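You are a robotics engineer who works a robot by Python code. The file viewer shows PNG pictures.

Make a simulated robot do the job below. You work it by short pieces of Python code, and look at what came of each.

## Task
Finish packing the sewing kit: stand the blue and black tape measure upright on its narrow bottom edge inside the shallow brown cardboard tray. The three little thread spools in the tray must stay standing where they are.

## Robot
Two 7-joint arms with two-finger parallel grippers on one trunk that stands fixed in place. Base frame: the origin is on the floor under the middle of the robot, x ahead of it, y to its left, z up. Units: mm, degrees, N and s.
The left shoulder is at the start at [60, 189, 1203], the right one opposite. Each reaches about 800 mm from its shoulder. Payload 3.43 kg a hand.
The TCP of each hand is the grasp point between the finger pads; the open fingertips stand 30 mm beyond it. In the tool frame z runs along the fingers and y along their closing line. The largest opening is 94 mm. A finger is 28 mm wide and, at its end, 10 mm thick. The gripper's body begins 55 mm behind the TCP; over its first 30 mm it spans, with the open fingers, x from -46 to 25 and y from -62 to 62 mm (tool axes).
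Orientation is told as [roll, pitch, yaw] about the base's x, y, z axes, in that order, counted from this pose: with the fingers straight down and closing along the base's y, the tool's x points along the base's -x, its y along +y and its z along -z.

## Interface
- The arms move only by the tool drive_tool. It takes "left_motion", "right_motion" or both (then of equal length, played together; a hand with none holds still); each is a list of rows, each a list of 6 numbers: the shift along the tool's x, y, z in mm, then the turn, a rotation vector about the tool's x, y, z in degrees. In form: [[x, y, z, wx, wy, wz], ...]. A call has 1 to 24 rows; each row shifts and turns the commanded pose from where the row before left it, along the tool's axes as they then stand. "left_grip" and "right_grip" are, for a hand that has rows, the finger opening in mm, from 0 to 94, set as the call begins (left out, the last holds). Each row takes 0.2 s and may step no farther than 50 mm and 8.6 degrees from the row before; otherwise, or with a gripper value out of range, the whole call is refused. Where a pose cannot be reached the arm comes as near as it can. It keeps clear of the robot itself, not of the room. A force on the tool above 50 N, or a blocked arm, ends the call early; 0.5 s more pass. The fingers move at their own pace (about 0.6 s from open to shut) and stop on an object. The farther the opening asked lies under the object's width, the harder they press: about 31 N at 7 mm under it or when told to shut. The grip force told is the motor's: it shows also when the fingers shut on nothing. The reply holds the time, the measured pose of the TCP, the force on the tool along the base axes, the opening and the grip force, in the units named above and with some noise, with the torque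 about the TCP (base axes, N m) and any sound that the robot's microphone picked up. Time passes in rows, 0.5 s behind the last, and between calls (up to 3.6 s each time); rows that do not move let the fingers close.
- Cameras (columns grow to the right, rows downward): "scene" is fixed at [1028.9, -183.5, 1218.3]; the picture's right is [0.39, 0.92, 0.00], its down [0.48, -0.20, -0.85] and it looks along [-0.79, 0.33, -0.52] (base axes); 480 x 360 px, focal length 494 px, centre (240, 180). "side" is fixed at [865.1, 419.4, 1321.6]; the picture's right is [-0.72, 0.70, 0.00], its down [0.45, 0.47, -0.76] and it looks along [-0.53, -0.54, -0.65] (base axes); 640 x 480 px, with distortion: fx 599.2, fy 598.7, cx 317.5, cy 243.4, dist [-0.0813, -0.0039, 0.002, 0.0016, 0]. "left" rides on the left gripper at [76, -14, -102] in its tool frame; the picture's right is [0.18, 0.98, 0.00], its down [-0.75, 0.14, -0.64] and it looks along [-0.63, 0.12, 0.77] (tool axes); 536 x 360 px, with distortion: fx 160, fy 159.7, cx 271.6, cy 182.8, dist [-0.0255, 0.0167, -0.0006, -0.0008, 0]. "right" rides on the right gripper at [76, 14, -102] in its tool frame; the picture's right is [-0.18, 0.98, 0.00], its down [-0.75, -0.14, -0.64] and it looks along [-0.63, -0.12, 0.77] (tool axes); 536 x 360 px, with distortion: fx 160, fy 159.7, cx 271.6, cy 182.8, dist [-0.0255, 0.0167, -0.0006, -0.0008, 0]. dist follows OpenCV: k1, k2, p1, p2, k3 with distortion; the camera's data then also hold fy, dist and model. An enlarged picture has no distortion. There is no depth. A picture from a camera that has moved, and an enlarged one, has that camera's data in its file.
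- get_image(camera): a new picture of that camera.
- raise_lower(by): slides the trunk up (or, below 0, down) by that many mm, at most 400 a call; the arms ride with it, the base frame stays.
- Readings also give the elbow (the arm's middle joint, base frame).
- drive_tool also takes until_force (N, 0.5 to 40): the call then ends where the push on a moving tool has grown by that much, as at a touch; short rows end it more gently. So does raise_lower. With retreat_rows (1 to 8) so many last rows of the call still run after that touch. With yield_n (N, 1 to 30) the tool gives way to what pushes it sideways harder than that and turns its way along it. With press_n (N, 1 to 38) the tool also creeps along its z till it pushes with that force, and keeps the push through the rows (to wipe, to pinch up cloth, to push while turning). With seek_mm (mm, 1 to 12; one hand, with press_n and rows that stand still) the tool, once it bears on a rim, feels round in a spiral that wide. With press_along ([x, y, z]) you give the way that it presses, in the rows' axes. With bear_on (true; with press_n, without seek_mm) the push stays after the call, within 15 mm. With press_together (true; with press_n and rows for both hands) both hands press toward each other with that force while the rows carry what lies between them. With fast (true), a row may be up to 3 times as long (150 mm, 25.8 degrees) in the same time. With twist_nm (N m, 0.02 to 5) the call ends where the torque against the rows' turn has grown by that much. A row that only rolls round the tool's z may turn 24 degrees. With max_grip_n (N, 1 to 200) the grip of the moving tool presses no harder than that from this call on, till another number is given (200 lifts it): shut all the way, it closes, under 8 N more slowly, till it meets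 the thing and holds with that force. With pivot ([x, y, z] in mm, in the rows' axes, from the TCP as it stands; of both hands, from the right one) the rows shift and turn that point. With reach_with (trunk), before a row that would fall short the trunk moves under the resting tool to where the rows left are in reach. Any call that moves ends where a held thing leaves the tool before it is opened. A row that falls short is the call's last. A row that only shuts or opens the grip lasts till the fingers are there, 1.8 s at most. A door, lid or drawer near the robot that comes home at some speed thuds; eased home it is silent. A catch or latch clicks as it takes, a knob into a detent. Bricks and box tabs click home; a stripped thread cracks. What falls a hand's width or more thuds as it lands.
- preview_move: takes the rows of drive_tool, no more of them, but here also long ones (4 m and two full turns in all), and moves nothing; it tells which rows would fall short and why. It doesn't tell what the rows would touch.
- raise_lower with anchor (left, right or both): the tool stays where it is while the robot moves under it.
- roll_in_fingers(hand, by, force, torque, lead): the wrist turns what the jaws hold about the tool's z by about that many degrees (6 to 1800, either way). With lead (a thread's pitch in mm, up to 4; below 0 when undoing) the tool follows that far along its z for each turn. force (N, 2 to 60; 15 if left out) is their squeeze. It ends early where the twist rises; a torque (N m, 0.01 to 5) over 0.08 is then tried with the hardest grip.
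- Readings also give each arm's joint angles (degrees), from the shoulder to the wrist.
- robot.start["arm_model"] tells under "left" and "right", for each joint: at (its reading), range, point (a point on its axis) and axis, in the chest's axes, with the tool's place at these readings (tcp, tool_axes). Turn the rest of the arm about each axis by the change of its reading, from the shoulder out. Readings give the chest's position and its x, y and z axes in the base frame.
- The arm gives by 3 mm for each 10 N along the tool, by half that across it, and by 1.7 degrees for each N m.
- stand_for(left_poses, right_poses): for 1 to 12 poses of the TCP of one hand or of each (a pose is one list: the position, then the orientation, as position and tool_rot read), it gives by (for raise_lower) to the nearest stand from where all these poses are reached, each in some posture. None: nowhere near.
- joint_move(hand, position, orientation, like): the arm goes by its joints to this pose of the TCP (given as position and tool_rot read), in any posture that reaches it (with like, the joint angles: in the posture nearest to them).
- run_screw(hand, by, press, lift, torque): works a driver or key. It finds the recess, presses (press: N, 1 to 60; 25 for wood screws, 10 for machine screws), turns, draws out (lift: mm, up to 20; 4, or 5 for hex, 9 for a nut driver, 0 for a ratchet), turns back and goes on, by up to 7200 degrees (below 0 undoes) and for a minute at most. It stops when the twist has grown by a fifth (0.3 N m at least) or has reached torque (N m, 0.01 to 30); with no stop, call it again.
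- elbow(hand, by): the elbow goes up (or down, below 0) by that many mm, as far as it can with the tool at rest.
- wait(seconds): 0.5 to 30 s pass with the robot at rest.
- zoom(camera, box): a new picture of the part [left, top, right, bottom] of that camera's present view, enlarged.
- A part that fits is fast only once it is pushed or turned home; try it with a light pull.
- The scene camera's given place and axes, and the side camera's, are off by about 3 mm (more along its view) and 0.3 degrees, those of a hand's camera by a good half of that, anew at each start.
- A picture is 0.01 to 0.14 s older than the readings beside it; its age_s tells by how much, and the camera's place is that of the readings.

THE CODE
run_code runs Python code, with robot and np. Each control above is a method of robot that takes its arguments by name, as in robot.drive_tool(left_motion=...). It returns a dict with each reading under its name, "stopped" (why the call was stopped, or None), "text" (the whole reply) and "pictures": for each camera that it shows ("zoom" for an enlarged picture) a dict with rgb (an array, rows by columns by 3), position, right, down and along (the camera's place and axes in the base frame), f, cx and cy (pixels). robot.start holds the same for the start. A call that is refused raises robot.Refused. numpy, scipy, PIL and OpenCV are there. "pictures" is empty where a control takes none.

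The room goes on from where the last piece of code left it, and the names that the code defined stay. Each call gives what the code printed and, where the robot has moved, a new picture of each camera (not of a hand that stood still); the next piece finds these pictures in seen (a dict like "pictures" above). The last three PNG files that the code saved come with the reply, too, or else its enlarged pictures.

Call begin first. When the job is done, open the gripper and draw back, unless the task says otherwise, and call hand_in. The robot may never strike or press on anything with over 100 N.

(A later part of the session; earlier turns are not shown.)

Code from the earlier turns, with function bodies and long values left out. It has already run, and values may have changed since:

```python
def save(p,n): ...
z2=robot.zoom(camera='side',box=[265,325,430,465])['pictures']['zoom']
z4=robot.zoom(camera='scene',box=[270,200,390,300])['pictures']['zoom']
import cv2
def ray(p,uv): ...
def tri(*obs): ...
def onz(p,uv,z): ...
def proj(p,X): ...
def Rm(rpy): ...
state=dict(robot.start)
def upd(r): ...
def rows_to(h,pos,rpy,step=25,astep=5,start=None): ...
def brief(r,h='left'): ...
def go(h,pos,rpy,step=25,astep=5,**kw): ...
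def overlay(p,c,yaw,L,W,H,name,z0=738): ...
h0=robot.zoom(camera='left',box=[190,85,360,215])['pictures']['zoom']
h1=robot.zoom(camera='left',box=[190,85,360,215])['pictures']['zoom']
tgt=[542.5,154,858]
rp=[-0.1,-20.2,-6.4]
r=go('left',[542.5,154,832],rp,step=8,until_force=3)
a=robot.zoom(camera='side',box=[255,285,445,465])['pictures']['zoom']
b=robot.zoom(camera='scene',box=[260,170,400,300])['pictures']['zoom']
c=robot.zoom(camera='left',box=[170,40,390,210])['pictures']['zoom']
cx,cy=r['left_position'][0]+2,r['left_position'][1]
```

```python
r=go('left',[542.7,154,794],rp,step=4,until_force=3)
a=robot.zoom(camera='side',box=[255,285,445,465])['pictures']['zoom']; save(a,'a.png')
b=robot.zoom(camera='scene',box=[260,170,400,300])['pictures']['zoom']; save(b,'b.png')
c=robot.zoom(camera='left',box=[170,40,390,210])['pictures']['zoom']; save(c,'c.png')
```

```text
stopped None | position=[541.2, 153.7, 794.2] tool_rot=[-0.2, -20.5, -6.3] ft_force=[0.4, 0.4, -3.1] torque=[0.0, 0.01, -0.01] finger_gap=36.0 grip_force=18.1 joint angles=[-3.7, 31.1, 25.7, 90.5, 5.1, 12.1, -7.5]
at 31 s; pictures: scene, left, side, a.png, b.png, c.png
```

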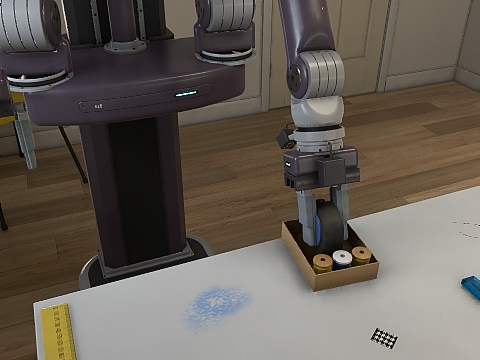

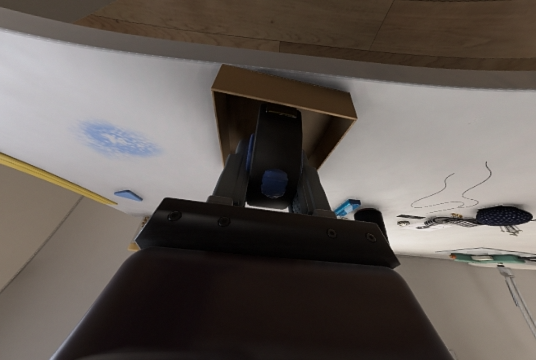

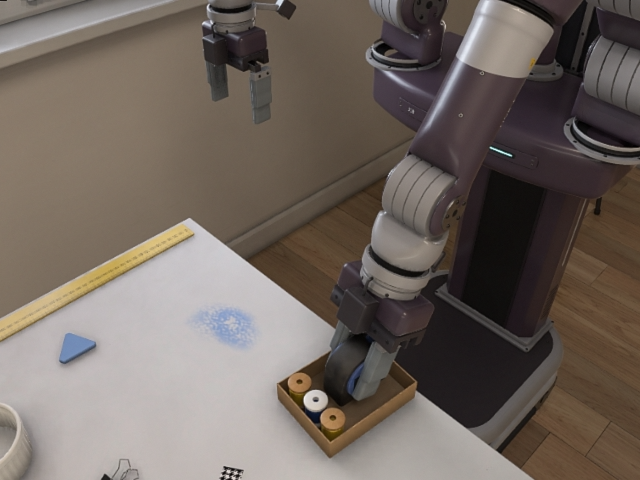

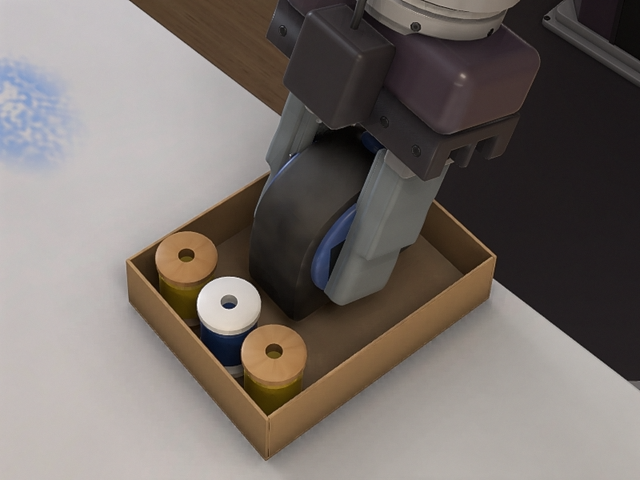

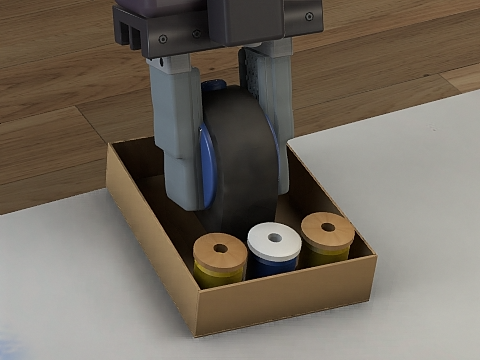

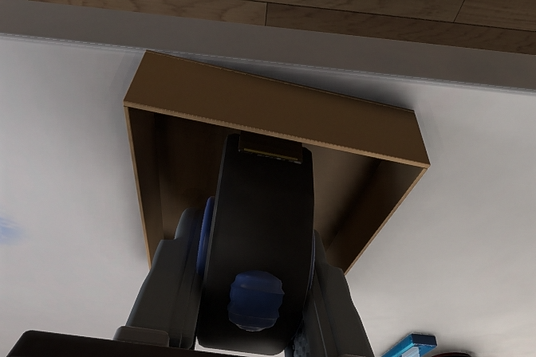

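```python
r=go('left',[542.5,154,782],[-0.1,-20.2,-6.4],step=1,until_force=3.5)
r=upd(robot.wait(seconds=1));brief(r)
```

```text
stopped None | position=[541.8, 153.3, 783.4] tool_rot=[-0.1, -20.0, -6.3] ft_force=[0.5, 0.2, -1.5] torque=[-0.01, -0.03, 0.01] finger_gap=36.0 grip_force=18.4 joint angles=[-3.7, 33.0, 25.8, 89.3, 4.6, 11.8, -6.8]
stopped None | position=[541.8, 153.3, 783.3] tool_rot=[0.0, -20.0, -6.4] ft_force=[-0.4, 0.3, -1.3] torque=[-0.01, -0.02, 0.01] finger_gap=36.0 grip_force=17.7 joint angles=[-3.7, 33.0, 25.8, 89.4, 4.6, 11.7, -6.9]
at 35 s; pictures: scene, left, side
```

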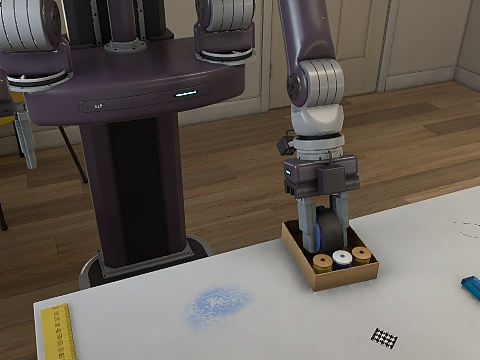

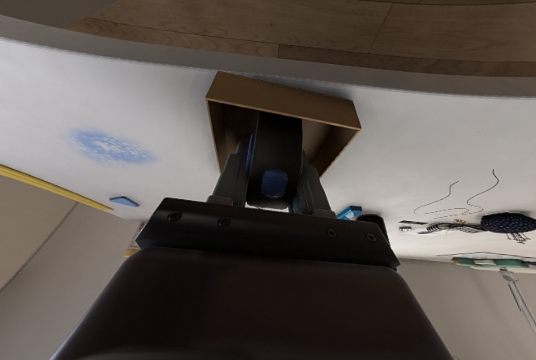

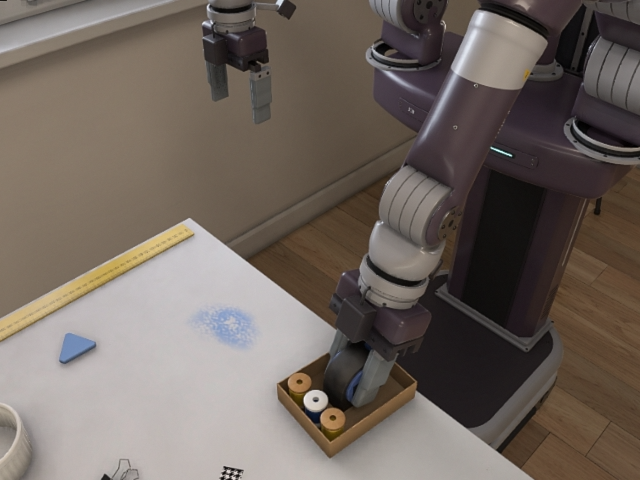

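```python
d=Rm(state['left_tool_rot']).T@np.array([0,0,-0.5])
r=upd(robot.drive_tool(left_motion=[[*map(float,d),0,0,0]]*5,until_force=2.5));brief(r)
r=upd(robot.wait(seconds=1.5));brief(r)
```

```text
stopped stopped in row 2 (left hand): the force on the tool changed by as much as was asked; the commanded pose now lies on the row's line, as far along as the tool got | position=[541.8, 153.5, 783.4] tool_rot=[0.0, -19.9, -6.3] ft_force=[0.2, 0.4, -2.4] torque=[0.0, 0.01, 0.01] finger_gap=36.0 grip_force=17.6 joint angles=[-3.7, 33.0, 25.8, 89.4, 4.4, 11.8, -6.7]
stopped None | position=[541.9, 153.5, 783.5] tool_rot=[0.0, -20.0, -6.3] ft_force=[0.4, 0.2, -2.0] torque=[0.0, -0.01, -0.03] finger_gap=36.0 grip_force=18.1 joint angles=[-3.7, 33.0, 25.8, 89.4, 4.4, 11.8, -6.8]
at 37 s; pictures: scene, side
```

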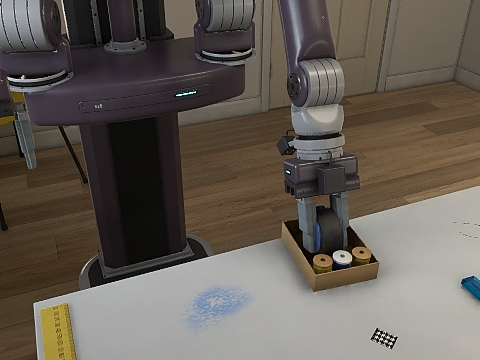

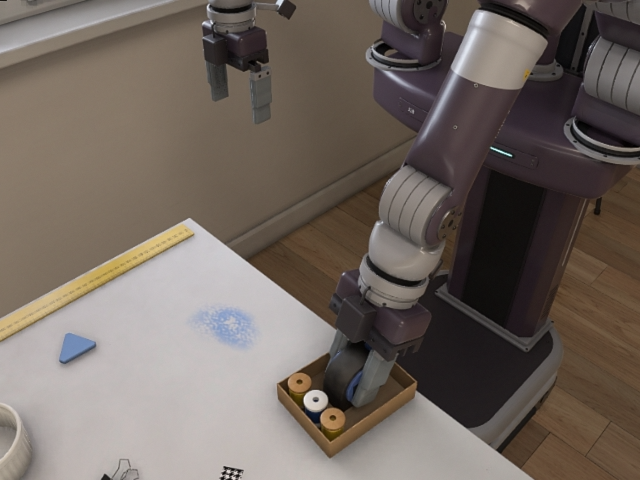

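```python
r=upd(robot.drive_tool(left_motion=[[*map(float,d*0.8),0,0,0]]*3+[[0]*6]*5));brief(r)
```

```text
stopped None | position=[543.4, 154.0, 783.1] tool_rot=[0.0, -20.1, -6.2] ft_force=[1.4, 0.7, -1.1] torque=[0.0, -0.05, 0.02] finger_gap=36.0 grip_force=18.3 joint angles=[-3.7, 33.2, 25.8, 89.2, 4.5, 11.8, -6.8]
at 39 s; pictures: scene, side
```

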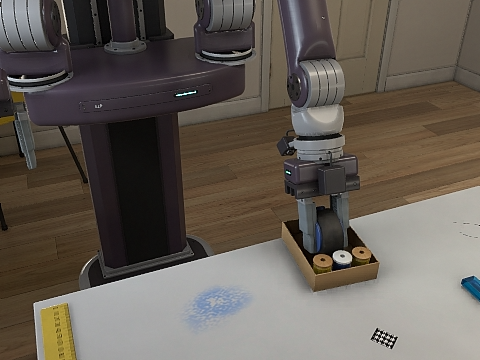

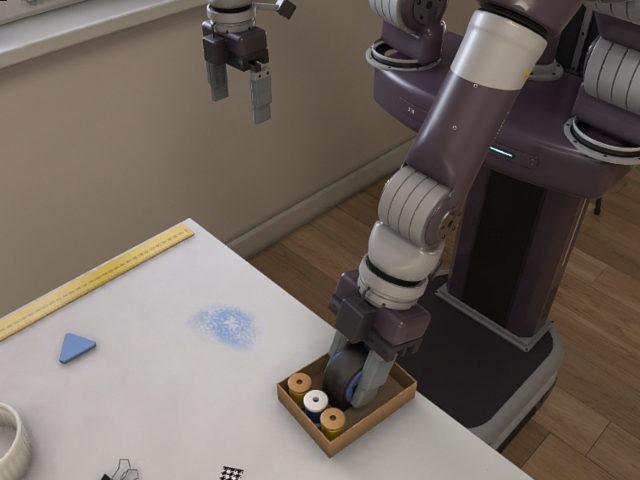

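```python
r=upd(robot.drive_tool(left_motion=[[*map(float,d*0.7),0,0,0]]*3+[[0]*6]*6));brief(r)
a=robot.zoom(camera='side',box=[255,285,445,465])['pictures']['zoom']; save(a,'a.png')
```

```text
stopped None | position=[543.4, 154.0, 783.0] tool_rot=[-0.1, -20.2, -6.2] ft_force=[1.0, -0.4, 1.9] torque=[-0.1, -0.16, 0.0] finger_gap=36.0 grip_force=18.1 joint angles=[-3.7, 33.2, 25.9, 89.1, 5.0, 11.6, -7.3]
at 41 s; pictures: scene, side, a.png
```

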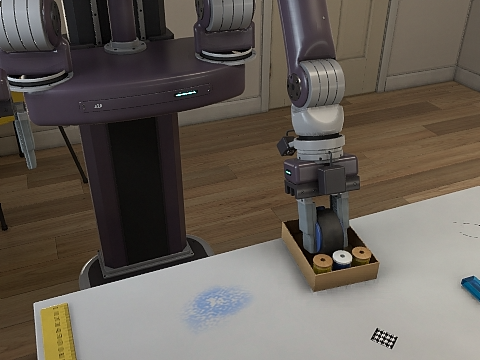

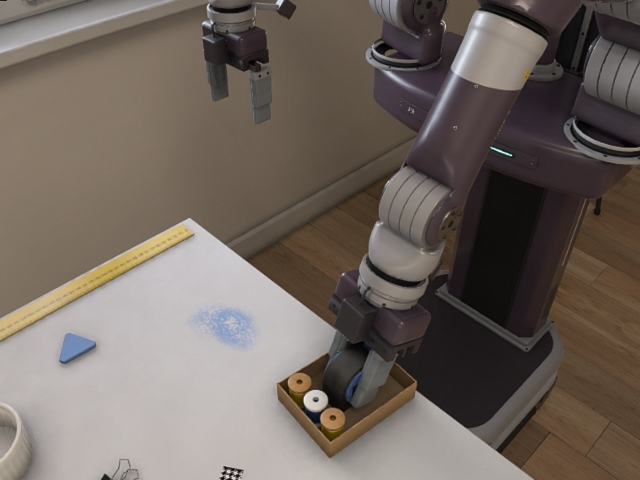

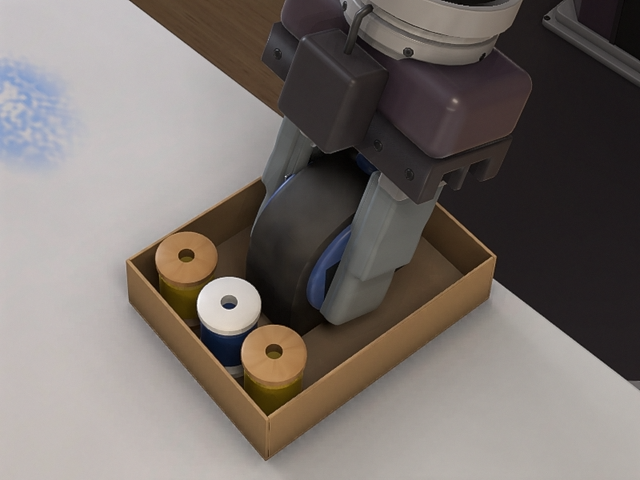

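```python
r=upd(robot.drive_tool(left_motion=[[0]*6]*6,left_grip=52));brief(r)
b=robot.zoom(camera='scene',box=[260,170,400,300])['pictures']['zoom']; save(b,'b.png')
c=robot.zoom(camera='left',box=[170,40,390,210])['pictures']['zoom']; save(c,'c.png')
```

```text
stopped None | position=[543.8, 153.9, 783.2] tool_rot=[-0.1, -19.9, -6.3] ft_force=[-0.3, 0.3, 0.2] torque=[0.01, 0.0, 0.0] finger_gap=52.3 grip_force=0.1 joint angles=[-3.7, 33.3, 25.7, 89.0, 4.9, 12.0, -7.2]
at 43 s; pictures: scene, left, side, b.png, c.png
```

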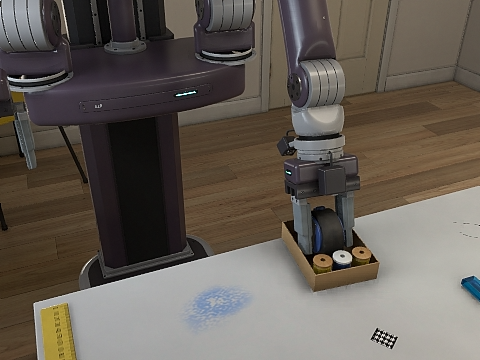

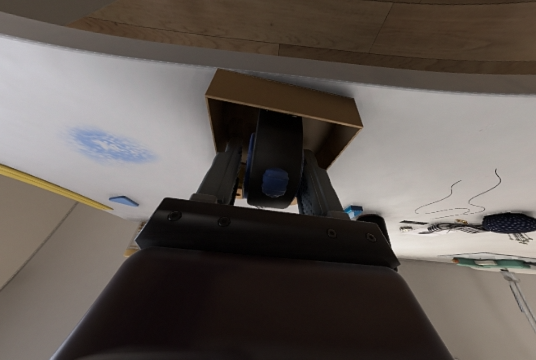

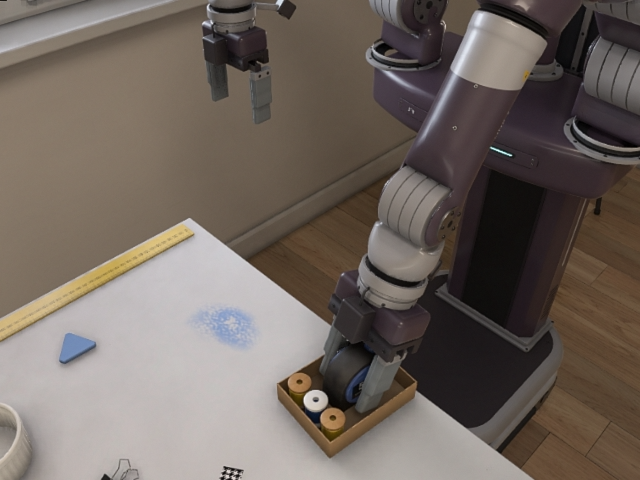

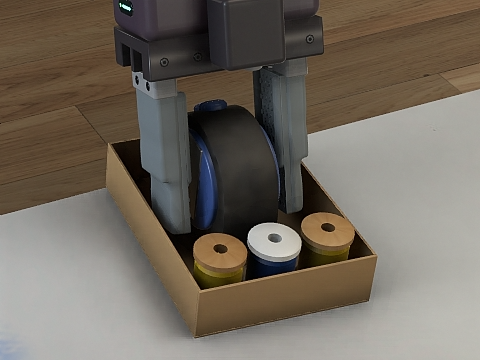

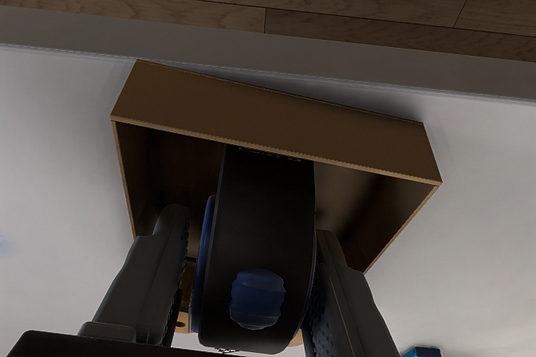

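```python
r=go('left',[530,155.5,865],[0,-20,-6.3],step=6,until_force=5)
if not r['stopped']:
    r=go('left',[460,200,950],[0,-20,-6.3],step=20,left_grip=94)
    r=upd(robot.wait(seconds=3))
    a=robot.zoom(camera='side',box=[265,325,430,465])['pictures']['zoom']; save(a,'a.png')
    b=robot.zoom(camera='scene',box=[270,200,390,300])['pictures']['zoom']; save(b,'b.png')
    c=robot.zoom(camera='left',box=[200,70,320,180])['pictures']['zoom']; save(c,'c.png')
    for p0,p1,pts in ((z2,a,[(157,192),(211,252),(269,315),(555,194),(261,400),(81,198)]),(z4,b,[(214,215),(285,201),(354,187),(68,78),(418,224),(187,270)])):
        g0=cv2.cvtColor(p0['rgb'],cv2.COLOR_RGB2GRAY);g1=cv2.cvtColor(p1['rgb'],cv2.COLOR_RGB2GRAY);out=[]
        for u,v in pts:
            m=cv2.matchTemplate(g1[v-28:v+28,u-28:u+28],g0[v-14:v+14,u-14:u+14],cv2.TM_CCOEFF_NORMED)
            _,s,_,l=cv2.minMaxLoc(m);out.append((l[0]-14,l[1]-14,round(s,2)))
        print(out)
```

```text
stopped None | position=[530.2, 157.3, 861.4] tool_rot=[-0.1, -19.9, -6.3] ft_force=[-0.1, 0.9, 0.4] torque=[-0.03, 0.0, -0.02] finger_gap=52.3 grip_force=0.0 joint angles=[-3.5, 22.3, 22.5, 94.5, 3.1, 20.7, -5.5]
stopped None | position=[459.5, 198.3, 951.8] tool_rot=[-0.3, -20.3, -6.2] ft_force=[0.6, 0.4, -0.7] torque=[-0.03, 0.01, 0.01] finger_gap=93.7 grip_force=0.0 joint angles=[3.0, 2.7, 20.2, 108.1, 7.1, 29.2, -15.0]
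[(0, 0, 0.99), (0, 0, 0.99), (0, 0, 0.99), (0, 0, 0.99), (0, 0, 0.99), (0, 0, 1.0)]
[(0, 0, 0.96), (0, 0, 0.97), (0, 0, 0.97), (0, 0, 0.96), (0, 0, 0.99), (0, 0, 0.99)]
at 51 s; pictures: scene, left, side, a.png, b.png, c.png
```

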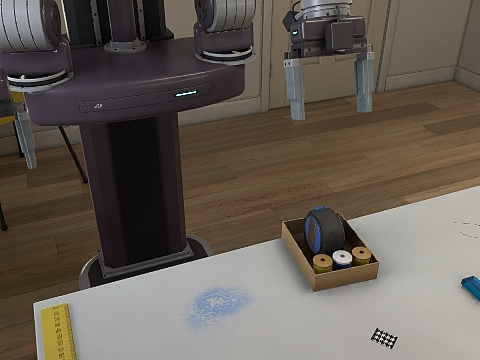

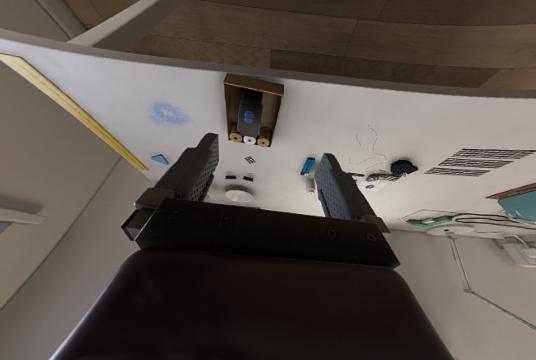

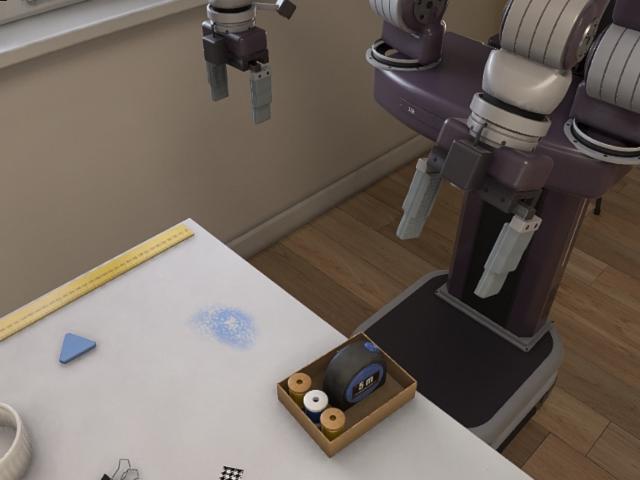

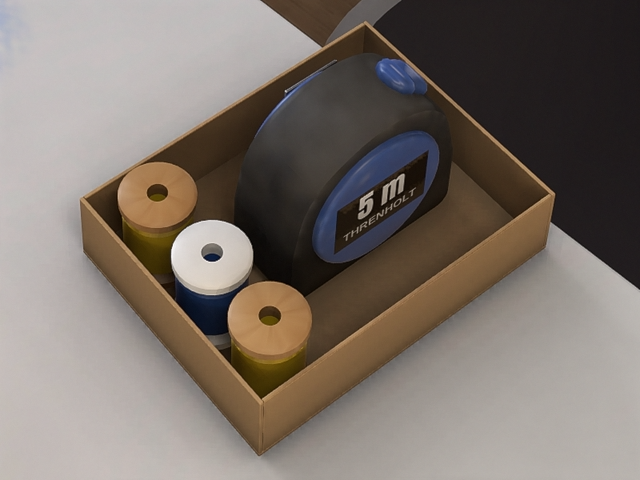

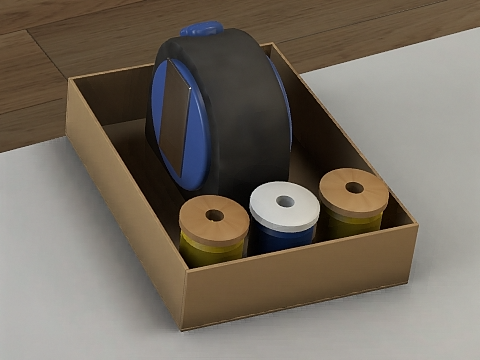

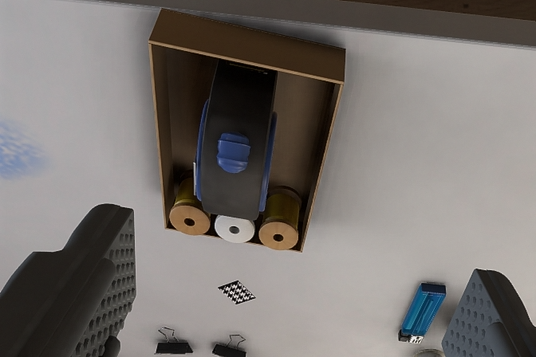

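Request:
hand_in()

```text
Handed in.
```

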